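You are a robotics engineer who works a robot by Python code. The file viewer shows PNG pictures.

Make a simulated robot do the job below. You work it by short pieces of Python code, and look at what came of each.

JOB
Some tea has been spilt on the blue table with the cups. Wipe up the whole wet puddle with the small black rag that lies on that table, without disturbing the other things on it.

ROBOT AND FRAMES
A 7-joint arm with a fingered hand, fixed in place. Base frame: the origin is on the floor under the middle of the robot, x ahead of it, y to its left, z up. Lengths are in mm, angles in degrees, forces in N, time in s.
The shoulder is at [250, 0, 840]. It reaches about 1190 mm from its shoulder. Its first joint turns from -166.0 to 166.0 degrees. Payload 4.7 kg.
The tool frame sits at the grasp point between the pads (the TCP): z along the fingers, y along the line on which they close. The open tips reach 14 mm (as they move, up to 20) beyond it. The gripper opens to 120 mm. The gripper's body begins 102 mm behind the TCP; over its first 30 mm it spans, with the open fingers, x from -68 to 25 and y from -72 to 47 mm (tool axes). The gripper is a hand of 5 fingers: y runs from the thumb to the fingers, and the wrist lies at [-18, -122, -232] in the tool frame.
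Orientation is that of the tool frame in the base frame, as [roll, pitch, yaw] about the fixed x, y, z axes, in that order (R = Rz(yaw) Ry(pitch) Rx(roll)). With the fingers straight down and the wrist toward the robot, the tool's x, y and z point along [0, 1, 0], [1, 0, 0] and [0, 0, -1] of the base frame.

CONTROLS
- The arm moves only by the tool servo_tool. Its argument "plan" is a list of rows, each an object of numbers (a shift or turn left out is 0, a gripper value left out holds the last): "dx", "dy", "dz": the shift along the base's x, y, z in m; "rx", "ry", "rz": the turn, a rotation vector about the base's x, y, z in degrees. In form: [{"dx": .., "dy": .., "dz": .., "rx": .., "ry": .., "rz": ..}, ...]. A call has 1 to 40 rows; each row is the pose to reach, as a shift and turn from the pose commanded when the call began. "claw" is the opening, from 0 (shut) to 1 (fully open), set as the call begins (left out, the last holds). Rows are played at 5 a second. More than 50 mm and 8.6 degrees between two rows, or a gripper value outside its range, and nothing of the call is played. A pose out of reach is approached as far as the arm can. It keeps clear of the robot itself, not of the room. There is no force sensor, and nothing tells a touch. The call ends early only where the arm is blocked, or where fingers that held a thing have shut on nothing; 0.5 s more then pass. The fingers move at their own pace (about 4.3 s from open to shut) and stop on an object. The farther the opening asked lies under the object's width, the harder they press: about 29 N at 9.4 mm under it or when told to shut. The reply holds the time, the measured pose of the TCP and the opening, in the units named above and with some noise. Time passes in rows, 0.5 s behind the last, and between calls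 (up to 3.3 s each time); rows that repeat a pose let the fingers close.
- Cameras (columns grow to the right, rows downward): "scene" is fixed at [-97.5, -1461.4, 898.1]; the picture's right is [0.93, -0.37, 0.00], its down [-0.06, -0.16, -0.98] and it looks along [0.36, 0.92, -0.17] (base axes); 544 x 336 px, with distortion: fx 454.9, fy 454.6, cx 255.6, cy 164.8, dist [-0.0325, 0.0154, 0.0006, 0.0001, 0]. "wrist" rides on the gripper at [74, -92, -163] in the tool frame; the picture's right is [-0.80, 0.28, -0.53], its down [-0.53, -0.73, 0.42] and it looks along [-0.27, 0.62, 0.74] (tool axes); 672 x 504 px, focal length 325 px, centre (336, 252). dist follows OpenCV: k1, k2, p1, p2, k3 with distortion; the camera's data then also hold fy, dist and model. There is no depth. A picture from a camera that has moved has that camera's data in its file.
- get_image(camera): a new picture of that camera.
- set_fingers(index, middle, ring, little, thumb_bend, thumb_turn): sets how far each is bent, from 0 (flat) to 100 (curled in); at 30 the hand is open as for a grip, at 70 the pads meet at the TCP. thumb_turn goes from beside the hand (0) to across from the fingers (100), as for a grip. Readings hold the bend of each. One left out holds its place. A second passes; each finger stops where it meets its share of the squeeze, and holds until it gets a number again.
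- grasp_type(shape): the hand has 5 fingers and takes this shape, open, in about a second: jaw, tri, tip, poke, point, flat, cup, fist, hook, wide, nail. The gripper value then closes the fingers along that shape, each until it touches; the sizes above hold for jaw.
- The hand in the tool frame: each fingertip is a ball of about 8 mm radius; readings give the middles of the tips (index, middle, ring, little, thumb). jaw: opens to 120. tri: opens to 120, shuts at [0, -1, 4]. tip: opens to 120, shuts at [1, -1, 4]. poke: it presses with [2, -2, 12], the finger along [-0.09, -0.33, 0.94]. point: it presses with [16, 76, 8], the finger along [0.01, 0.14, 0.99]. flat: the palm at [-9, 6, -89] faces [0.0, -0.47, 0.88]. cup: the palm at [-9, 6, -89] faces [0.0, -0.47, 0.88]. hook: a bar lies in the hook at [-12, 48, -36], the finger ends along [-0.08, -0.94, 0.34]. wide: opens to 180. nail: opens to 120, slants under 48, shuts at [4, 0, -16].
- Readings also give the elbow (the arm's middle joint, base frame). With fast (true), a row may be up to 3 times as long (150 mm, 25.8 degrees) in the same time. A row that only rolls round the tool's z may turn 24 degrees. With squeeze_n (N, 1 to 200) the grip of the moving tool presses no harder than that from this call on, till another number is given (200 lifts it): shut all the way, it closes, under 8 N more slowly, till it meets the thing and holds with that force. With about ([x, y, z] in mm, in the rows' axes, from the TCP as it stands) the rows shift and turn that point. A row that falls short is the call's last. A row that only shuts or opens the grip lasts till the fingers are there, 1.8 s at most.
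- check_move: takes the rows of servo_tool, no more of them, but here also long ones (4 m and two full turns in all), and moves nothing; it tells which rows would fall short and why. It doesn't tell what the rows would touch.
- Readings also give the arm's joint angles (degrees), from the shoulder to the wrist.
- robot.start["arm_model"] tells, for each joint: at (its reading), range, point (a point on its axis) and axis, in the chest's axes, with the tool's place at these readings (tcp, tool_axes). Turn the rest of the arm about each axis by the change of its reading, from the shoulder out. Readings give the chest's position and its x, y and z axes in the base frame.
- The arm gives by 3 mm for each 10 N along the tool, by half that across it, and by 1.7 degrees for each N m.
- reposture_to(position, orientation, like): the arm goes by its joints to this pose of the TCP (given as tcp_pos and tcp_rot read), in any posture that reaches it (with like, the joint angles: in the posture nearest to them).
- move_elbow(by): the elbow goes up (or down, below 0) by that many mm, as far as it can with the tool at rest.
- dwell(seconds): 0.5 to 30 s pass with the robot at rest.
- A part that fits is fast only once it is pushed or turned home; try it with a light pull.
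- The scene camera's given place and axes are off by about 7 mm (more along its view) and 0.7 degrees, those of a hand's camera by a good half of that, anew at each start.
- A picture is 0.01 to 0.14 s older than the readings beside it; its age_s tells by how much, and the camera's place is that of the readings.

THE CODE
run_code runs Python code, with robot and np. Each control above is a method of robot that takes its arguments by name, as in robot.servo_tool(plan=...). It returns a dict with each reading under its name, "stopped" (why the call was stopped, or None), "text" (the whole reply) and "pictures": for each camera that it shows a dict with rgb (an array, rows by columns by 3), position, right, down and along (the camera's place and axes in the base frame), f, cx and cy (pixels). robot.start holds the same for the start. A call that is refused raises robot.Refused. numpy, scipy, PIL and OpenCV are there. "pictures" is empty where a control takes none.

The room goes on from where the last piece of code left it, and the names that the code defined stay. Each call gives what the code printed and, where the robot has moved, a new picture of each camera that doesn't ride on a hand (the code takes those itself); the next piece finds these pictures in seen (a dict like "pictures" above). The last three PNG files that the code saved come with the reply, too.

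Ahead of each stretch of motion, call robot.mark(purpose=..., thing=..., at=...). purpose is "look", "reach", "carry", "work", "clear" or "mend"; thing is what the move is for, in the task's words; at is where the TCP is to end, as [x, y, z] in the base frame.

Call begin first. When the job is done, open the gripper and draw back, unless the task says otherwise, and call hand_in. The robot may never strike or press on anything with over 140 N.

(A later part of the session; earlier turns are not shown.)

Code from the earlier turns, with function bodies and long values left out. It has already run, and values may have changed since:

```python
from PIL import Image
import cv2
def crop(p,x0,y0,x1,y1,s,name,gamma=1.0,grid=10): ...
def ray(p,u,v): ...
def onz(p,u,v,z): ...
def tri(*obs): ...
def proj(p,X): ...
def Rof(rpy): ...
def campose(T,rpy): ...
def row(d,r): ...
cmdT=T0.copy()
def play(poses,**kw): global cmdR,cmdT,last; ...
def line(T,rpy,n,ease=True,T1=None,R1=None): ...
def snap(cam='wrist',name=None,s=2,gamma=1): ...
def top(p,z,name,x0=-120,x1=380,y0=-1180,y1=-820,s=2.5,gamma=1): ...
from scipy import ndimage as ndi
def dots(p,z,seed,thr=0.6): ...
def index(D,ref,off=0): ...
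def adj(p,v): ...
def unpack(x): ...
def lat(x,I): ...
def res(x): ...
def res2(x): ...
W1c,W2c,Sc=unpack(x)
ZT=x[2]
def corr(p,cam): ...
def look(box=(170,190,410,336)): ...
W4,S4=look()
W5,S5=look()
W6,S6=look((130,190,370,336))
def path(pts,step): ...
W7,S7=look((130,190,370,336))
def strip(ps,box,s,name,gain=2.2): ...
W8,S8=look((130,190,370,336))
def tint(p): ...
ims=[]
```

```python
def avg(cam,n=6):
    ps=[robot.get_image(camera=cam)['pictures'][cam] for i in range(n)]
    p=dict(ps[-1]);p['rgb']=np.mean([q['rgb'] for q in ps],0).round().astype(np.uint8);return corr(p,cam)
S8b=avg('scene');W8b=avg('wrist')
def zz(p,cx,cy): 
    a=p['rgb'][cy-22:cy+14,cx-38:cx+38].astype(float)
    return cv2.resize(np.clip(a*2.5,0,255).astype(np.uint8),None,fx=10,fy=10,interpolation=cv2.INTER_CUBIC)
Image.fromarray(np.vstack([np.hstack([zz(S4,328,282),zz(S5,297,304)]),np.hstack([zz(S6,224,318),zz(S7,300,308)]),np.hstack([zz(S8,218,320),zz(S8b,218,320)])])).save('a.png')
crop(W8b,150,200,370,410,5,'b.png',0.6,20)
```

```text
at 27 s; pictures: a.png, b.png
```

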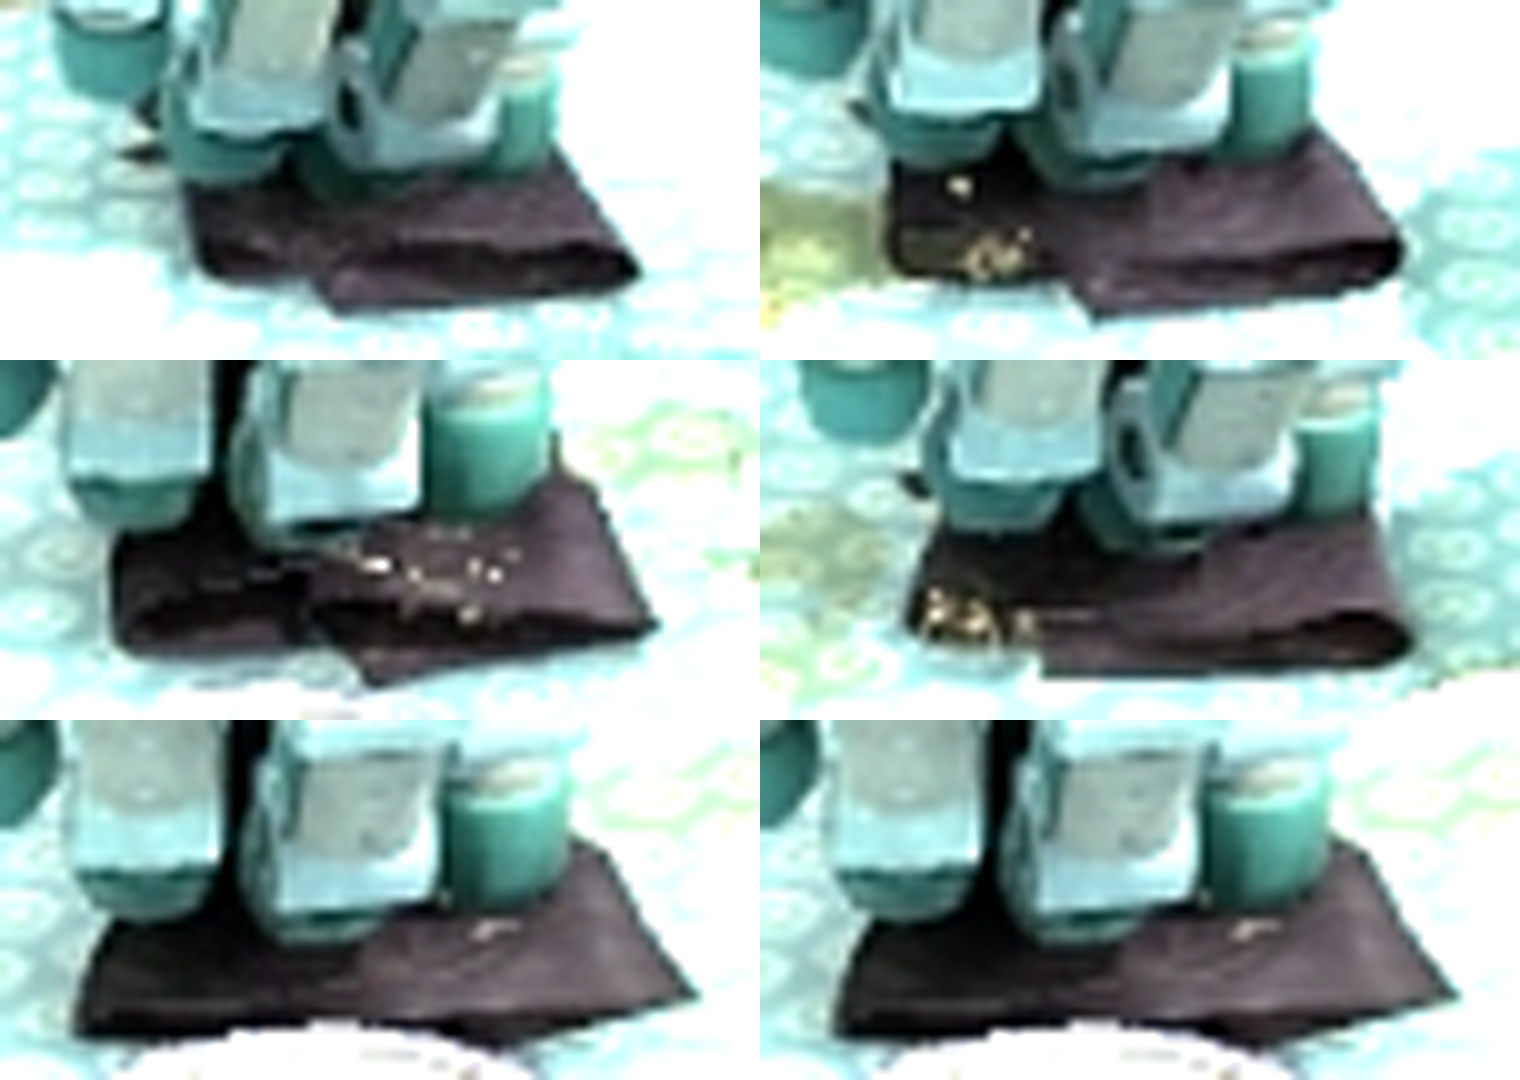

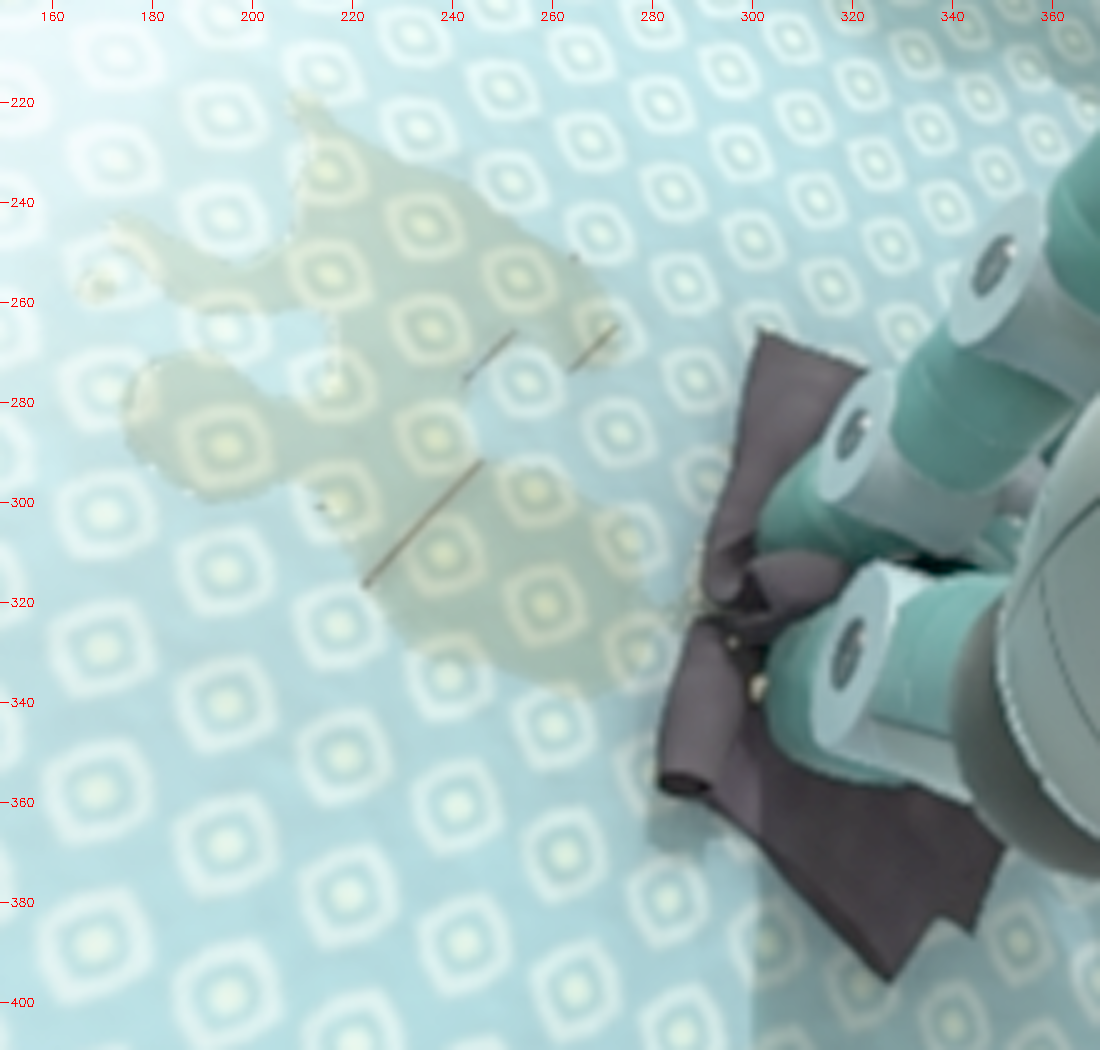

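```python
robot.mark(purpose='work',thing='wet puddle',at=[108,-990,635.5])
play(path([cmdT,(56,-991,635),(80,-990,635.5),(108,-990,635.5)],3),squeeze_n=10)
W9,S9=look((130,190,370,336))
robot.dwell(seconds=5)
W10,S10=look((130,190,370,336))
def tints(L,name='a.png'):
    ims=[]
    for n,p in L:
        t,ok,a=tint(p);b=np.median(t[ok]);t=t-b
        im=cv2.applyColorMap(np.clip(t*ok/0.3*255,0,255).astype(np.uint8),cv2.COLORMAP_JET)[...,::-1].copy();a=(a-1).astype(np.uint8)
        for q in (im,a):
            for x in (50,100,150): cv2.line(q,(x*3,0),(x*3,390),(255,0,0),1);cv2.putText(q,str(x),(x*3+2,12),0,0.4,(255,0,0),1)
            for y in (-950,-1000): cv2.line(q,(0,(-920-y)*3),(540,(-920-y)*3),(255,0,0),1);cv2.putText(q,str(y),(2,(-920-y)*3-2),0,0.4,(255,0,0),1)
        cv2.putText(im,n,(5,20),0,0.7,(255,255,255),2);ims.append(np.vstack([a,im]))
    Image.fromarray(np.hstack(ims)).save(name)
tints([('W8',W8),('W9',W9),('W10',W10)])
```

```text
t: 32.0
tcp_pos: [107.7, -990.0, 635.2]
tcp_rot: [-179.9, 0.1, -2.9]
grip_width: 0.0
shape: jaw
bend: [69.0, 71.0, 71.0, 71.0, 70.0, 100.0]
fingertips: [[8.4, 4.1, 5.6], [-12.6, 3.4, 5.7], [-32.6, 1.6, 0.8], [-51.8, 4.3, -14.8], [-2.3, -10.6, 3.8]]
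joint angles: [100.0, 66.1, 1.0, 45.3, 8.3, 31.0, -12.8]
elbow: [167.2, -456.4, 994.0]
joints allow a turn about the tool's z of: [60.0, -30.0]
chest position: [250.2, 0.7, 840.5]
chest axes: [[1.0, 0.0, 0.0], [0.0, 1.0, 0.0001], [0.0, -0.0001, 1.0]]
at 37 s; pictures: scene, wrist.png, scene_zoom.png, a.png
```

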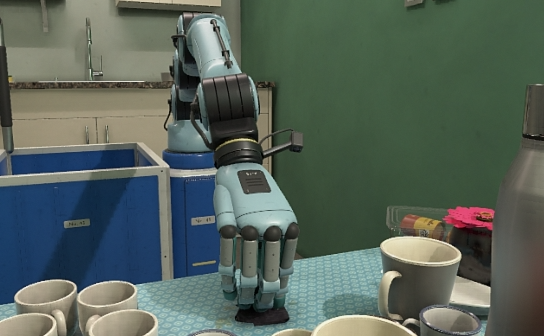

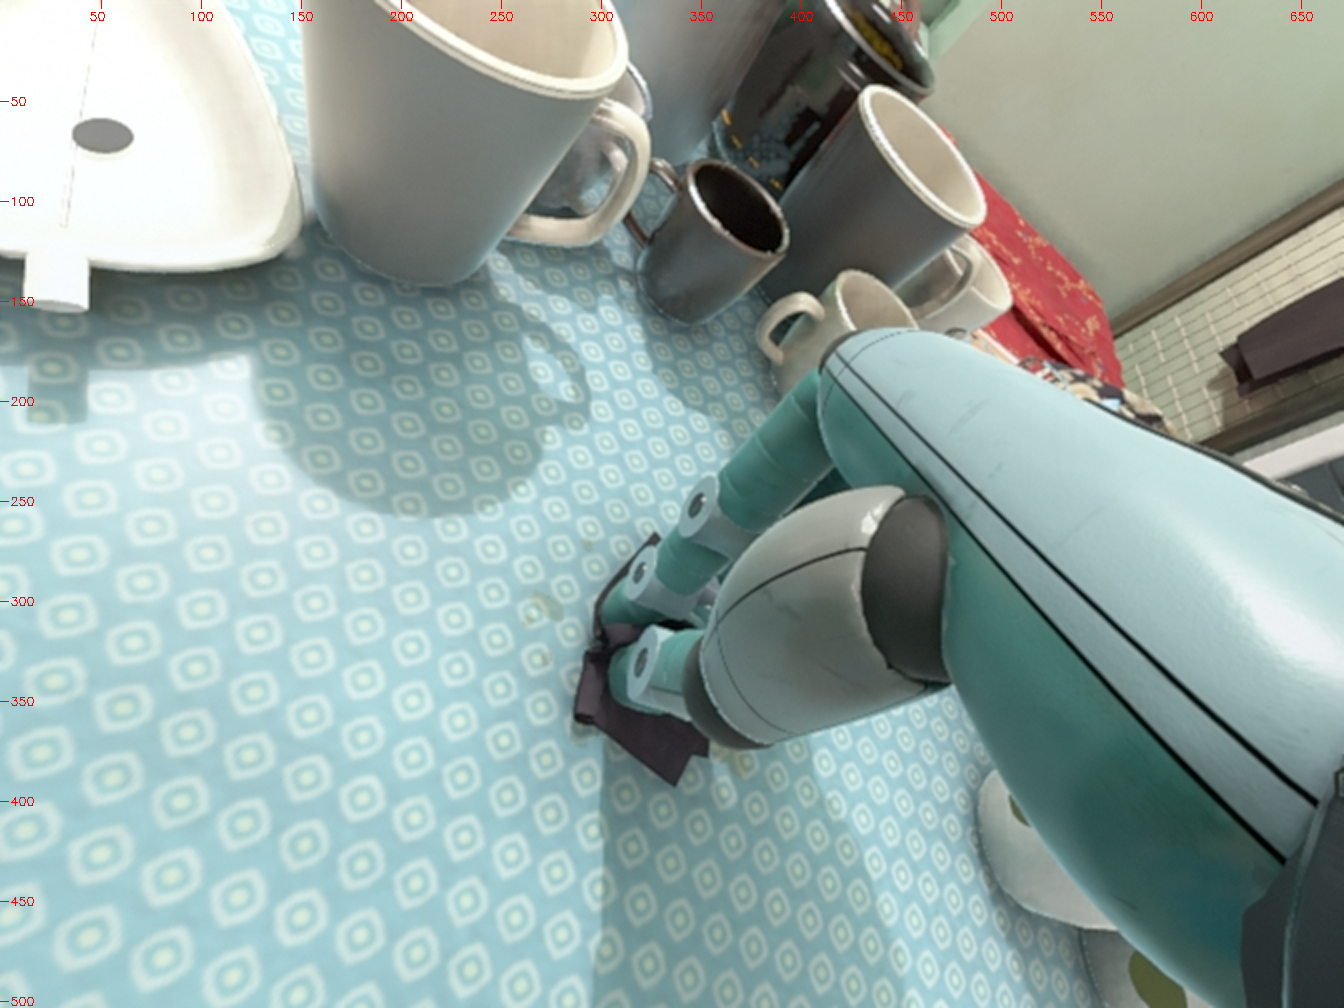

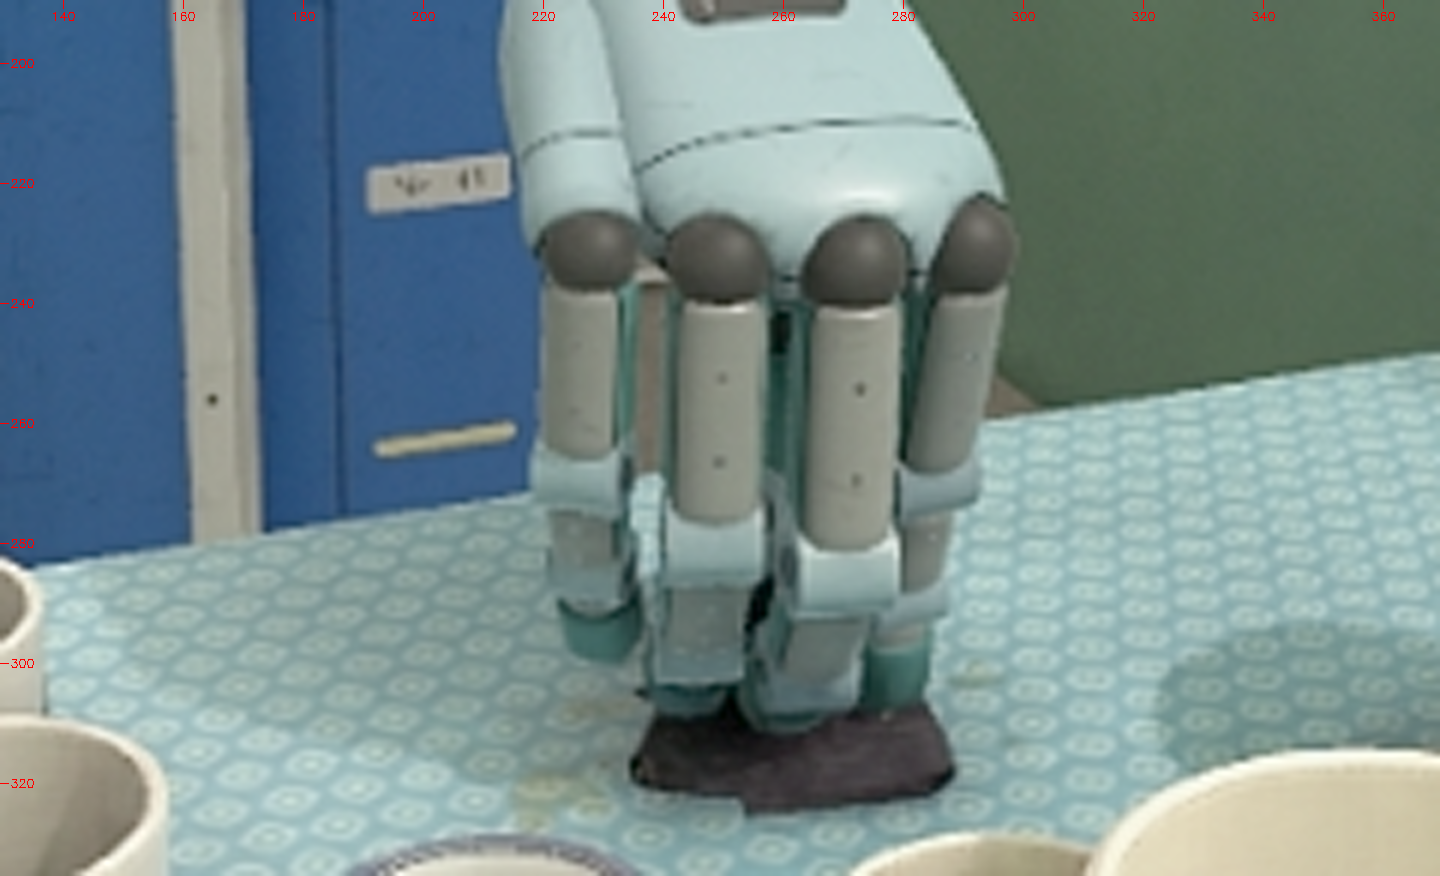

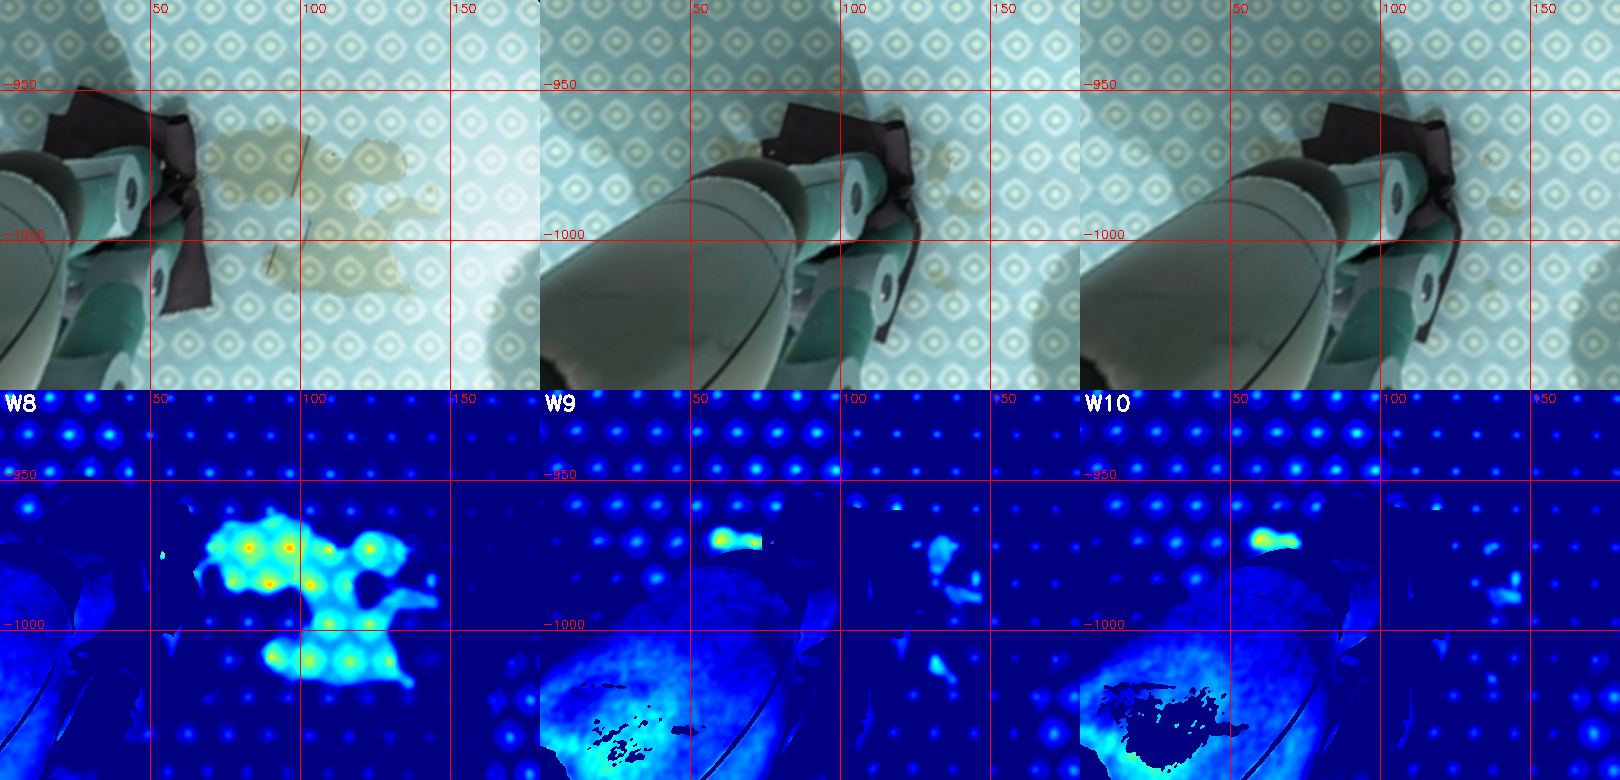

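```python
robot.mark(purpose='work',thing='wet puddle',at=[143,-992,635.5])
play(path([cmdT,(143,-992,635.5)],2))
W11,S11=look((130,190,370,336))
tints([('S10',S10),('S11',S11),('W11',W11)])
```

```text
t: 41.0
tcp_pos: [143.8, -992.8, 635.5]
tcp_rot: [-179.8, 0.1, -2.9]
grip_width: 0.0
shape: jaw
bend: [69.0, 71.0, 71.0, 71.0, 70.0, 100.0]
fingertips: [[8.4, 4.1, 5.6], [-12.6, 3.4, 5.7], [-32.6, 1.6, 0.8], [-51.8, 4.3, -14.8], [-2.3, -10.6, 3.8]]
joint angles: [97.7, 65.6, 1.4, 45.9, 5.6, 30.4, -8.7]
elbow: [188.0, -455.7, 997.0]
joints allow a turn about the tool's z of: [60.0, -40.0]
chest position: [250.2, 0.6, 840.5]
chest axes: [[1.0, 0.0, 0.0], [0.0, 1.0, 0.0002], [0.0, -0.0002, 1.0]]
at 41 s; pictures: scene, wrist.png, scene_zoom.png, a.png
```

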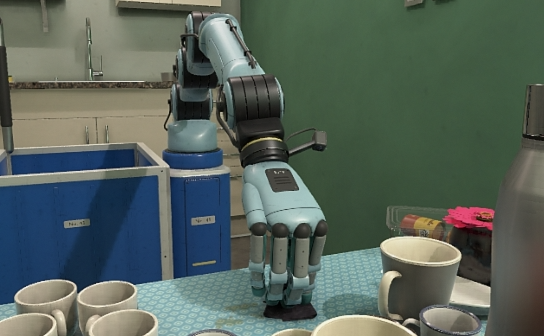

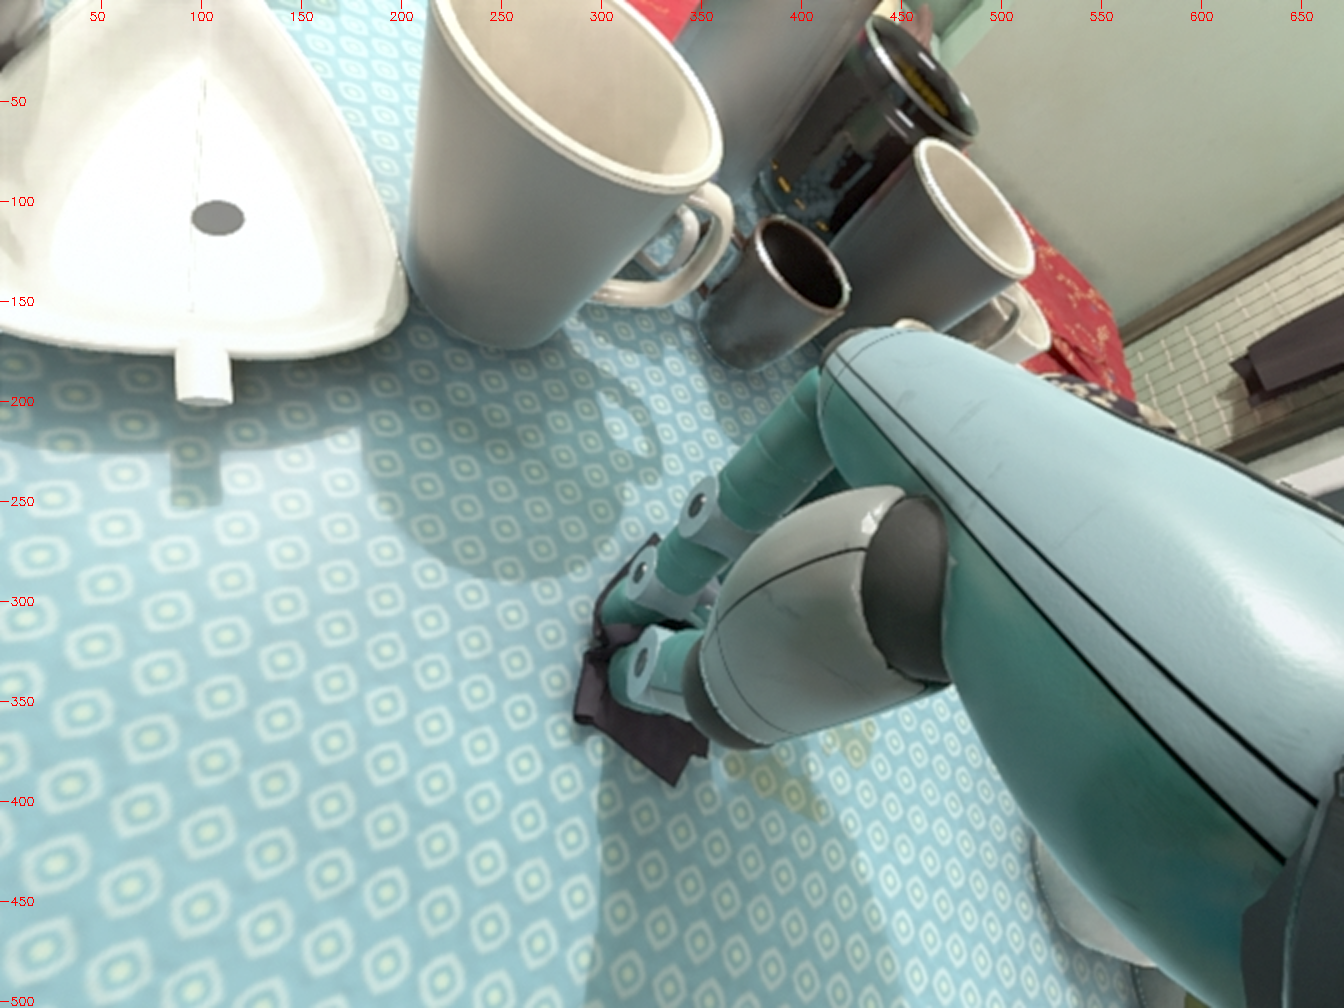

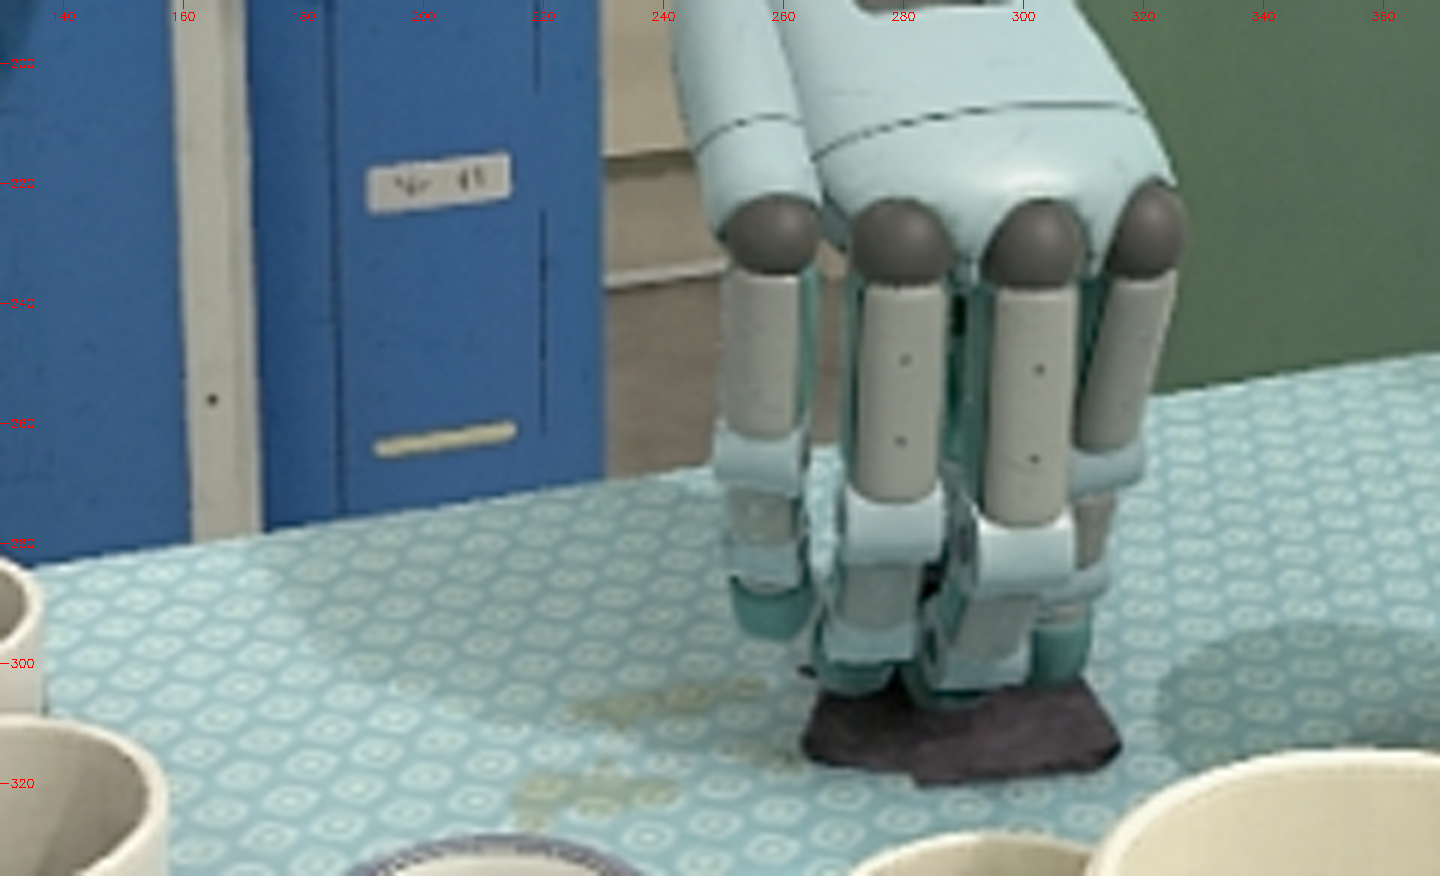

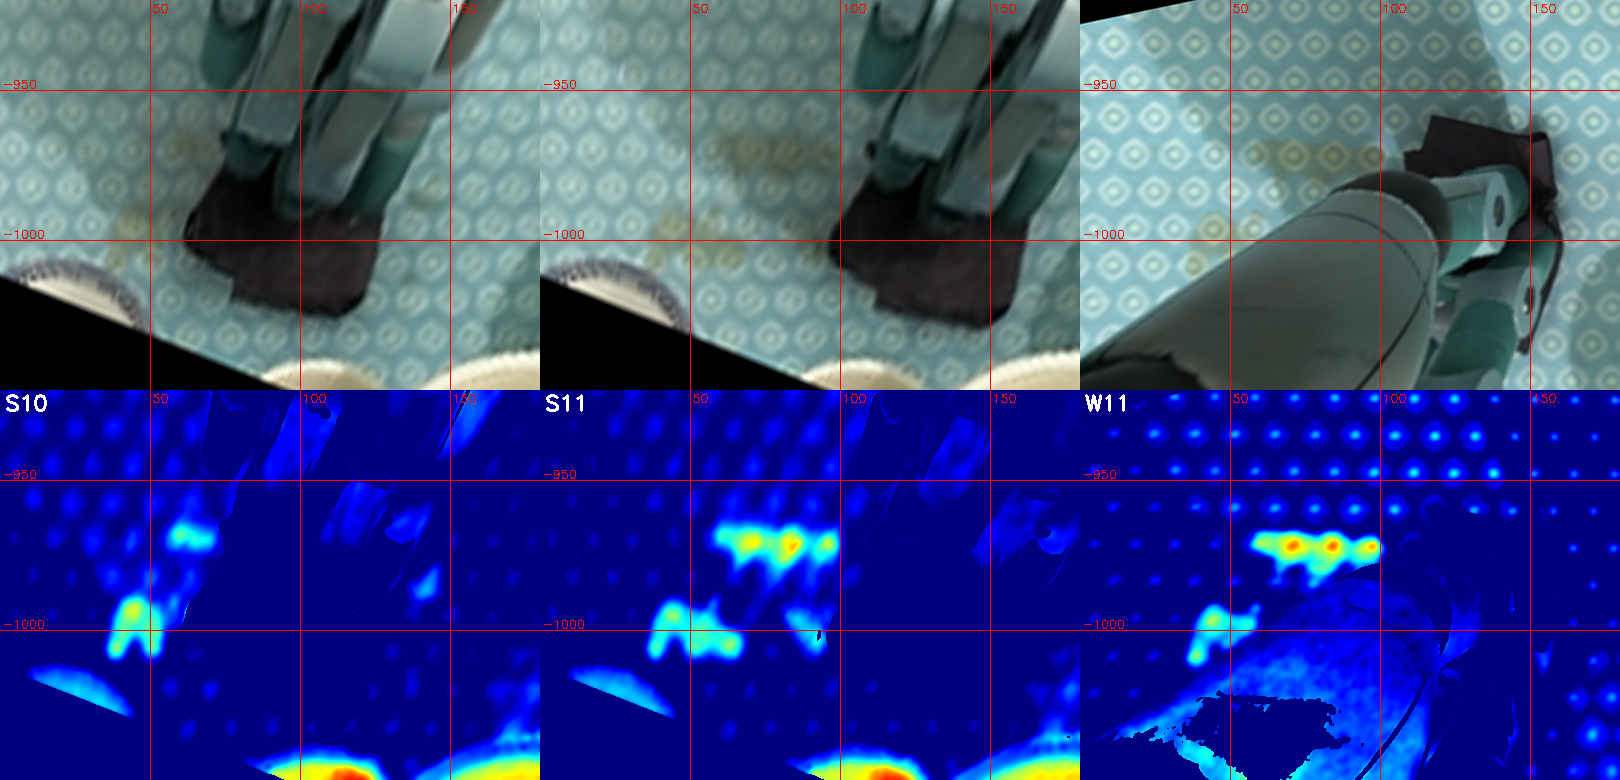

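```python
robot.mark(purpose='work',thing='wet puddle',at=[44,-990,635.5])
play(path([cmdT,(120,-988,635.5),(80,-986,635.5),(44,-990,635.5)],2.55))
W12,S12=look((130,190,370,336))
tints([('S11',S11),('S12',S12),('W12',W12)])
```

```text
t: 49.3
tcp_pos: [43.2, -989.3, 636.0]
tcp_rot: [-179.8, 0.1, -2.9]
grip_width: 0.0
shape: jaw
bend: [69.0, 71.0, 71.0, 71.0, 70.0, 100.0]
fingertips: [[8.4, 4.1, 5.6], [-12.6, 3.4, 5.7], [-32.6, 1.6, 0.8], [-51.8, 4.3, -14.8], [-2.3, -10.6, 3.8]]
joint angles: [104.1, 69.6, -0.2, 39.8, 11.8, 34.9, -18.6]
elbow: [134.9, -457.5, 972.9]
joints allow a turn about the tool's z of: [60.0, -20.0]
chest position: [250.3, 0.6, 840.5]
chest axes: [[1.0, 0.0, -0.0001], [0.0, 1.0, 0.0002], [0.0001, -0.0002, 1.0]]
at 49 s; pictures: scene, wrist.png, scene_zoom.png, a.png
```

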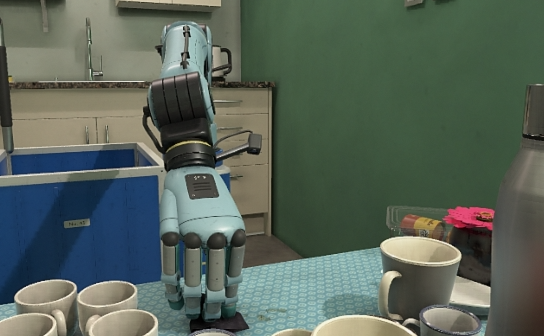

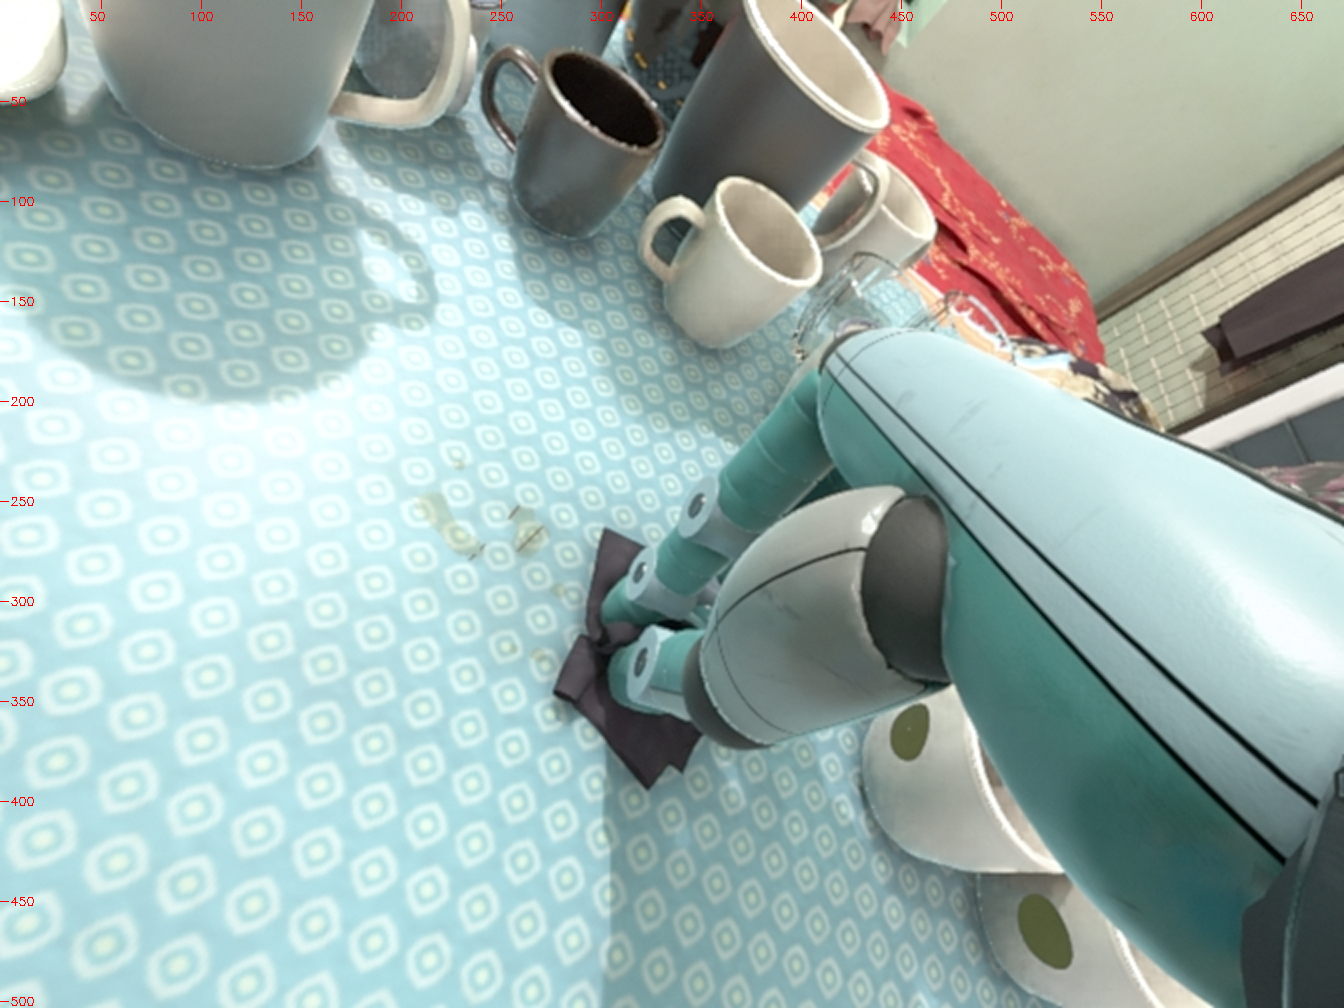

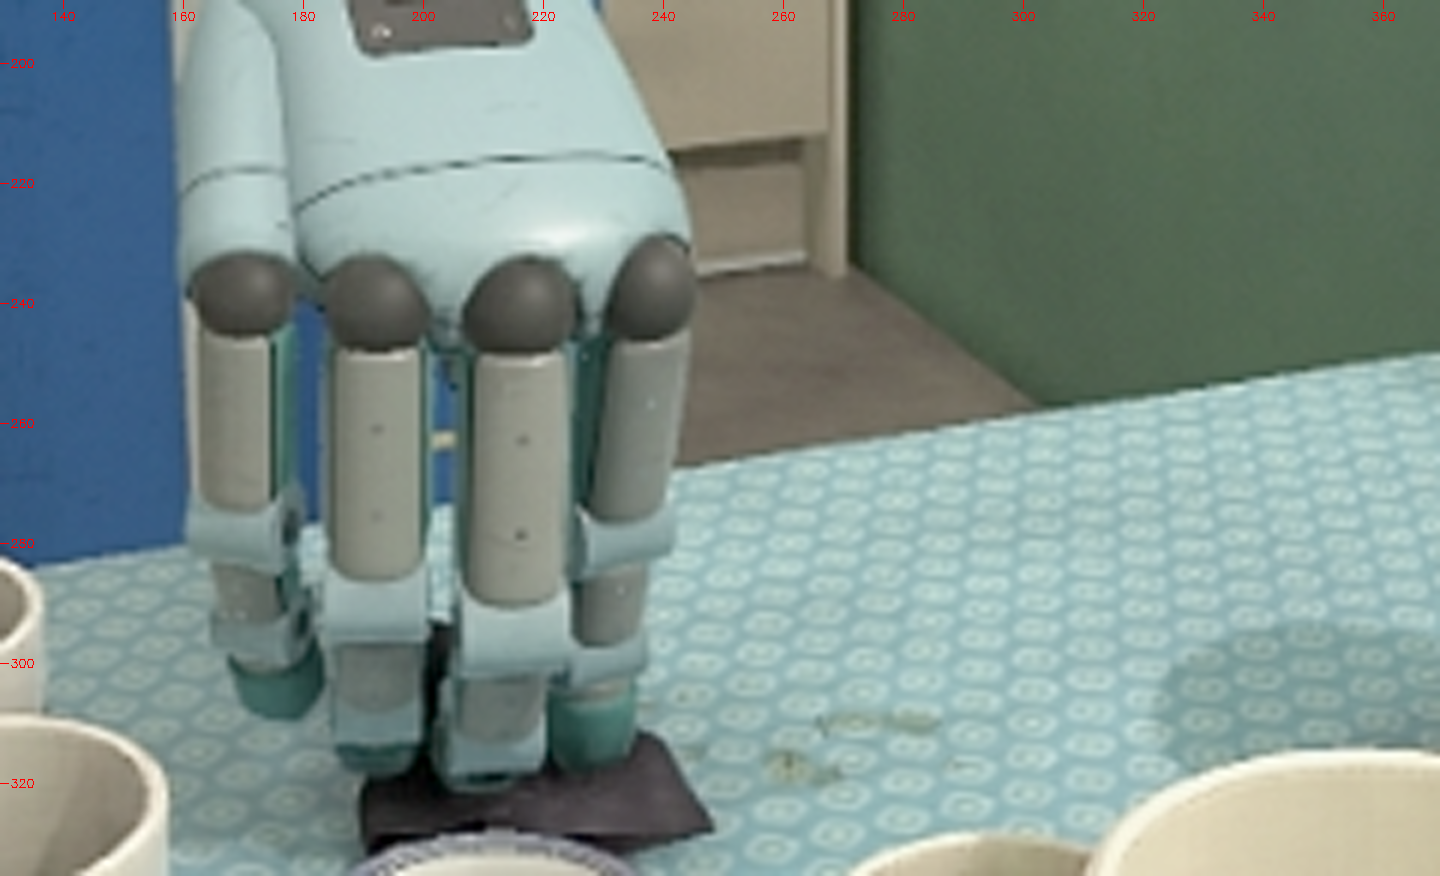

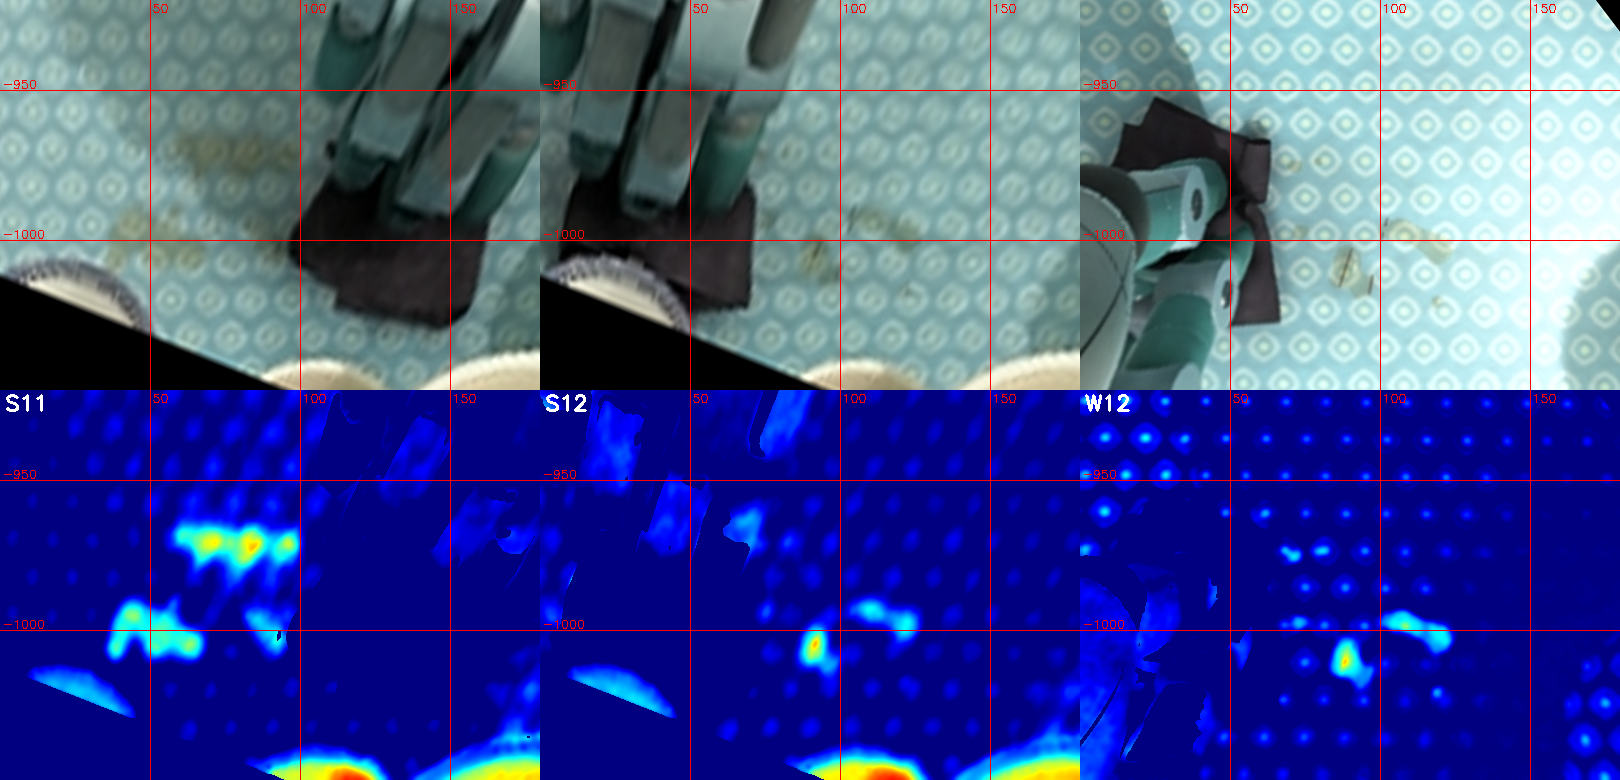

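```python
robot.mark(purpose='work',thing='wet puddle',at=[150,-1000,635.5])
play(path([cmdT,(70,-990,635.5),(100,-996,635.5)],1.6))
play(path([cmdT,(125,-1001,635.5),(150,-1000,635.5)],1.8))
W13,S13=look((130,190,370,336))
tints([('S12',S12),('S13',S13),('W13',W13)])
```

```text
t: 56.9
tcp_pos: [100.6, -995.9, 635.7]
tcp_rot: [-179.9, 0.1, -2.9]
grip_width: 0.0
shape: jaw
bend: [69.0, 71.0, 71.0, 71.0, 70.0, 100.0]
fingertips: [[8.4, 4.1, 5.6], [-12.6, 3.4, 5.7], [-32.6, 1.6, 0.8], [-51.8, 4.3, -14.8], [-2.3, -10.6, 3.8]]
joint angles: [100.5, 67.5, 1.1, 42.4, 8.4, 32.6, -13.2]
elbow: [164.7, -459.7, 982.6]
joints allow a turn about the tool's z of: [60.0, -30.0]
chest position: [250.2, 0.7, 840.5]
chest axes: [[1.0, 0.0, 0.0], [0.0, 1.0, 0.0001], [0.0, -0.0001, 1.0]]
t: 63.0
tcp_pos: [150.6, -999.4, 635.4]
tcp_rot: [-179.9, 0.2, -2.9]
grip_width: 0.0
shape: jaw
bend: [69.0, 71.0, 71.0, 71.0, 70.0, 100.0]
fingertips: [[8.4, 4.1, 5.6], [-12.6, 3.4, 5.7], [-32.6, 1.6, 0.8], [-51.8, 4.3, -14.8], [-2.3, -10.6, 3.8]]
joint angles: [97.3, 66.4, 1.8, 43.7, 4.9, 31.4, -7.7]
elbow: [191.3, -460.9, 988.1]
joints allow a turn about the tool's z of: [50.0, -30.0]
chest position: [250.2, 0.7, 840.5]
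chest axes: [[1.0, 0.0, 0.0], [0.0, 1.0, 0.0001], [0.0, -0.0001, 1.0]]
at 63 s; pictures: scene, wrist.png, scene_zoom.png, a.png
```

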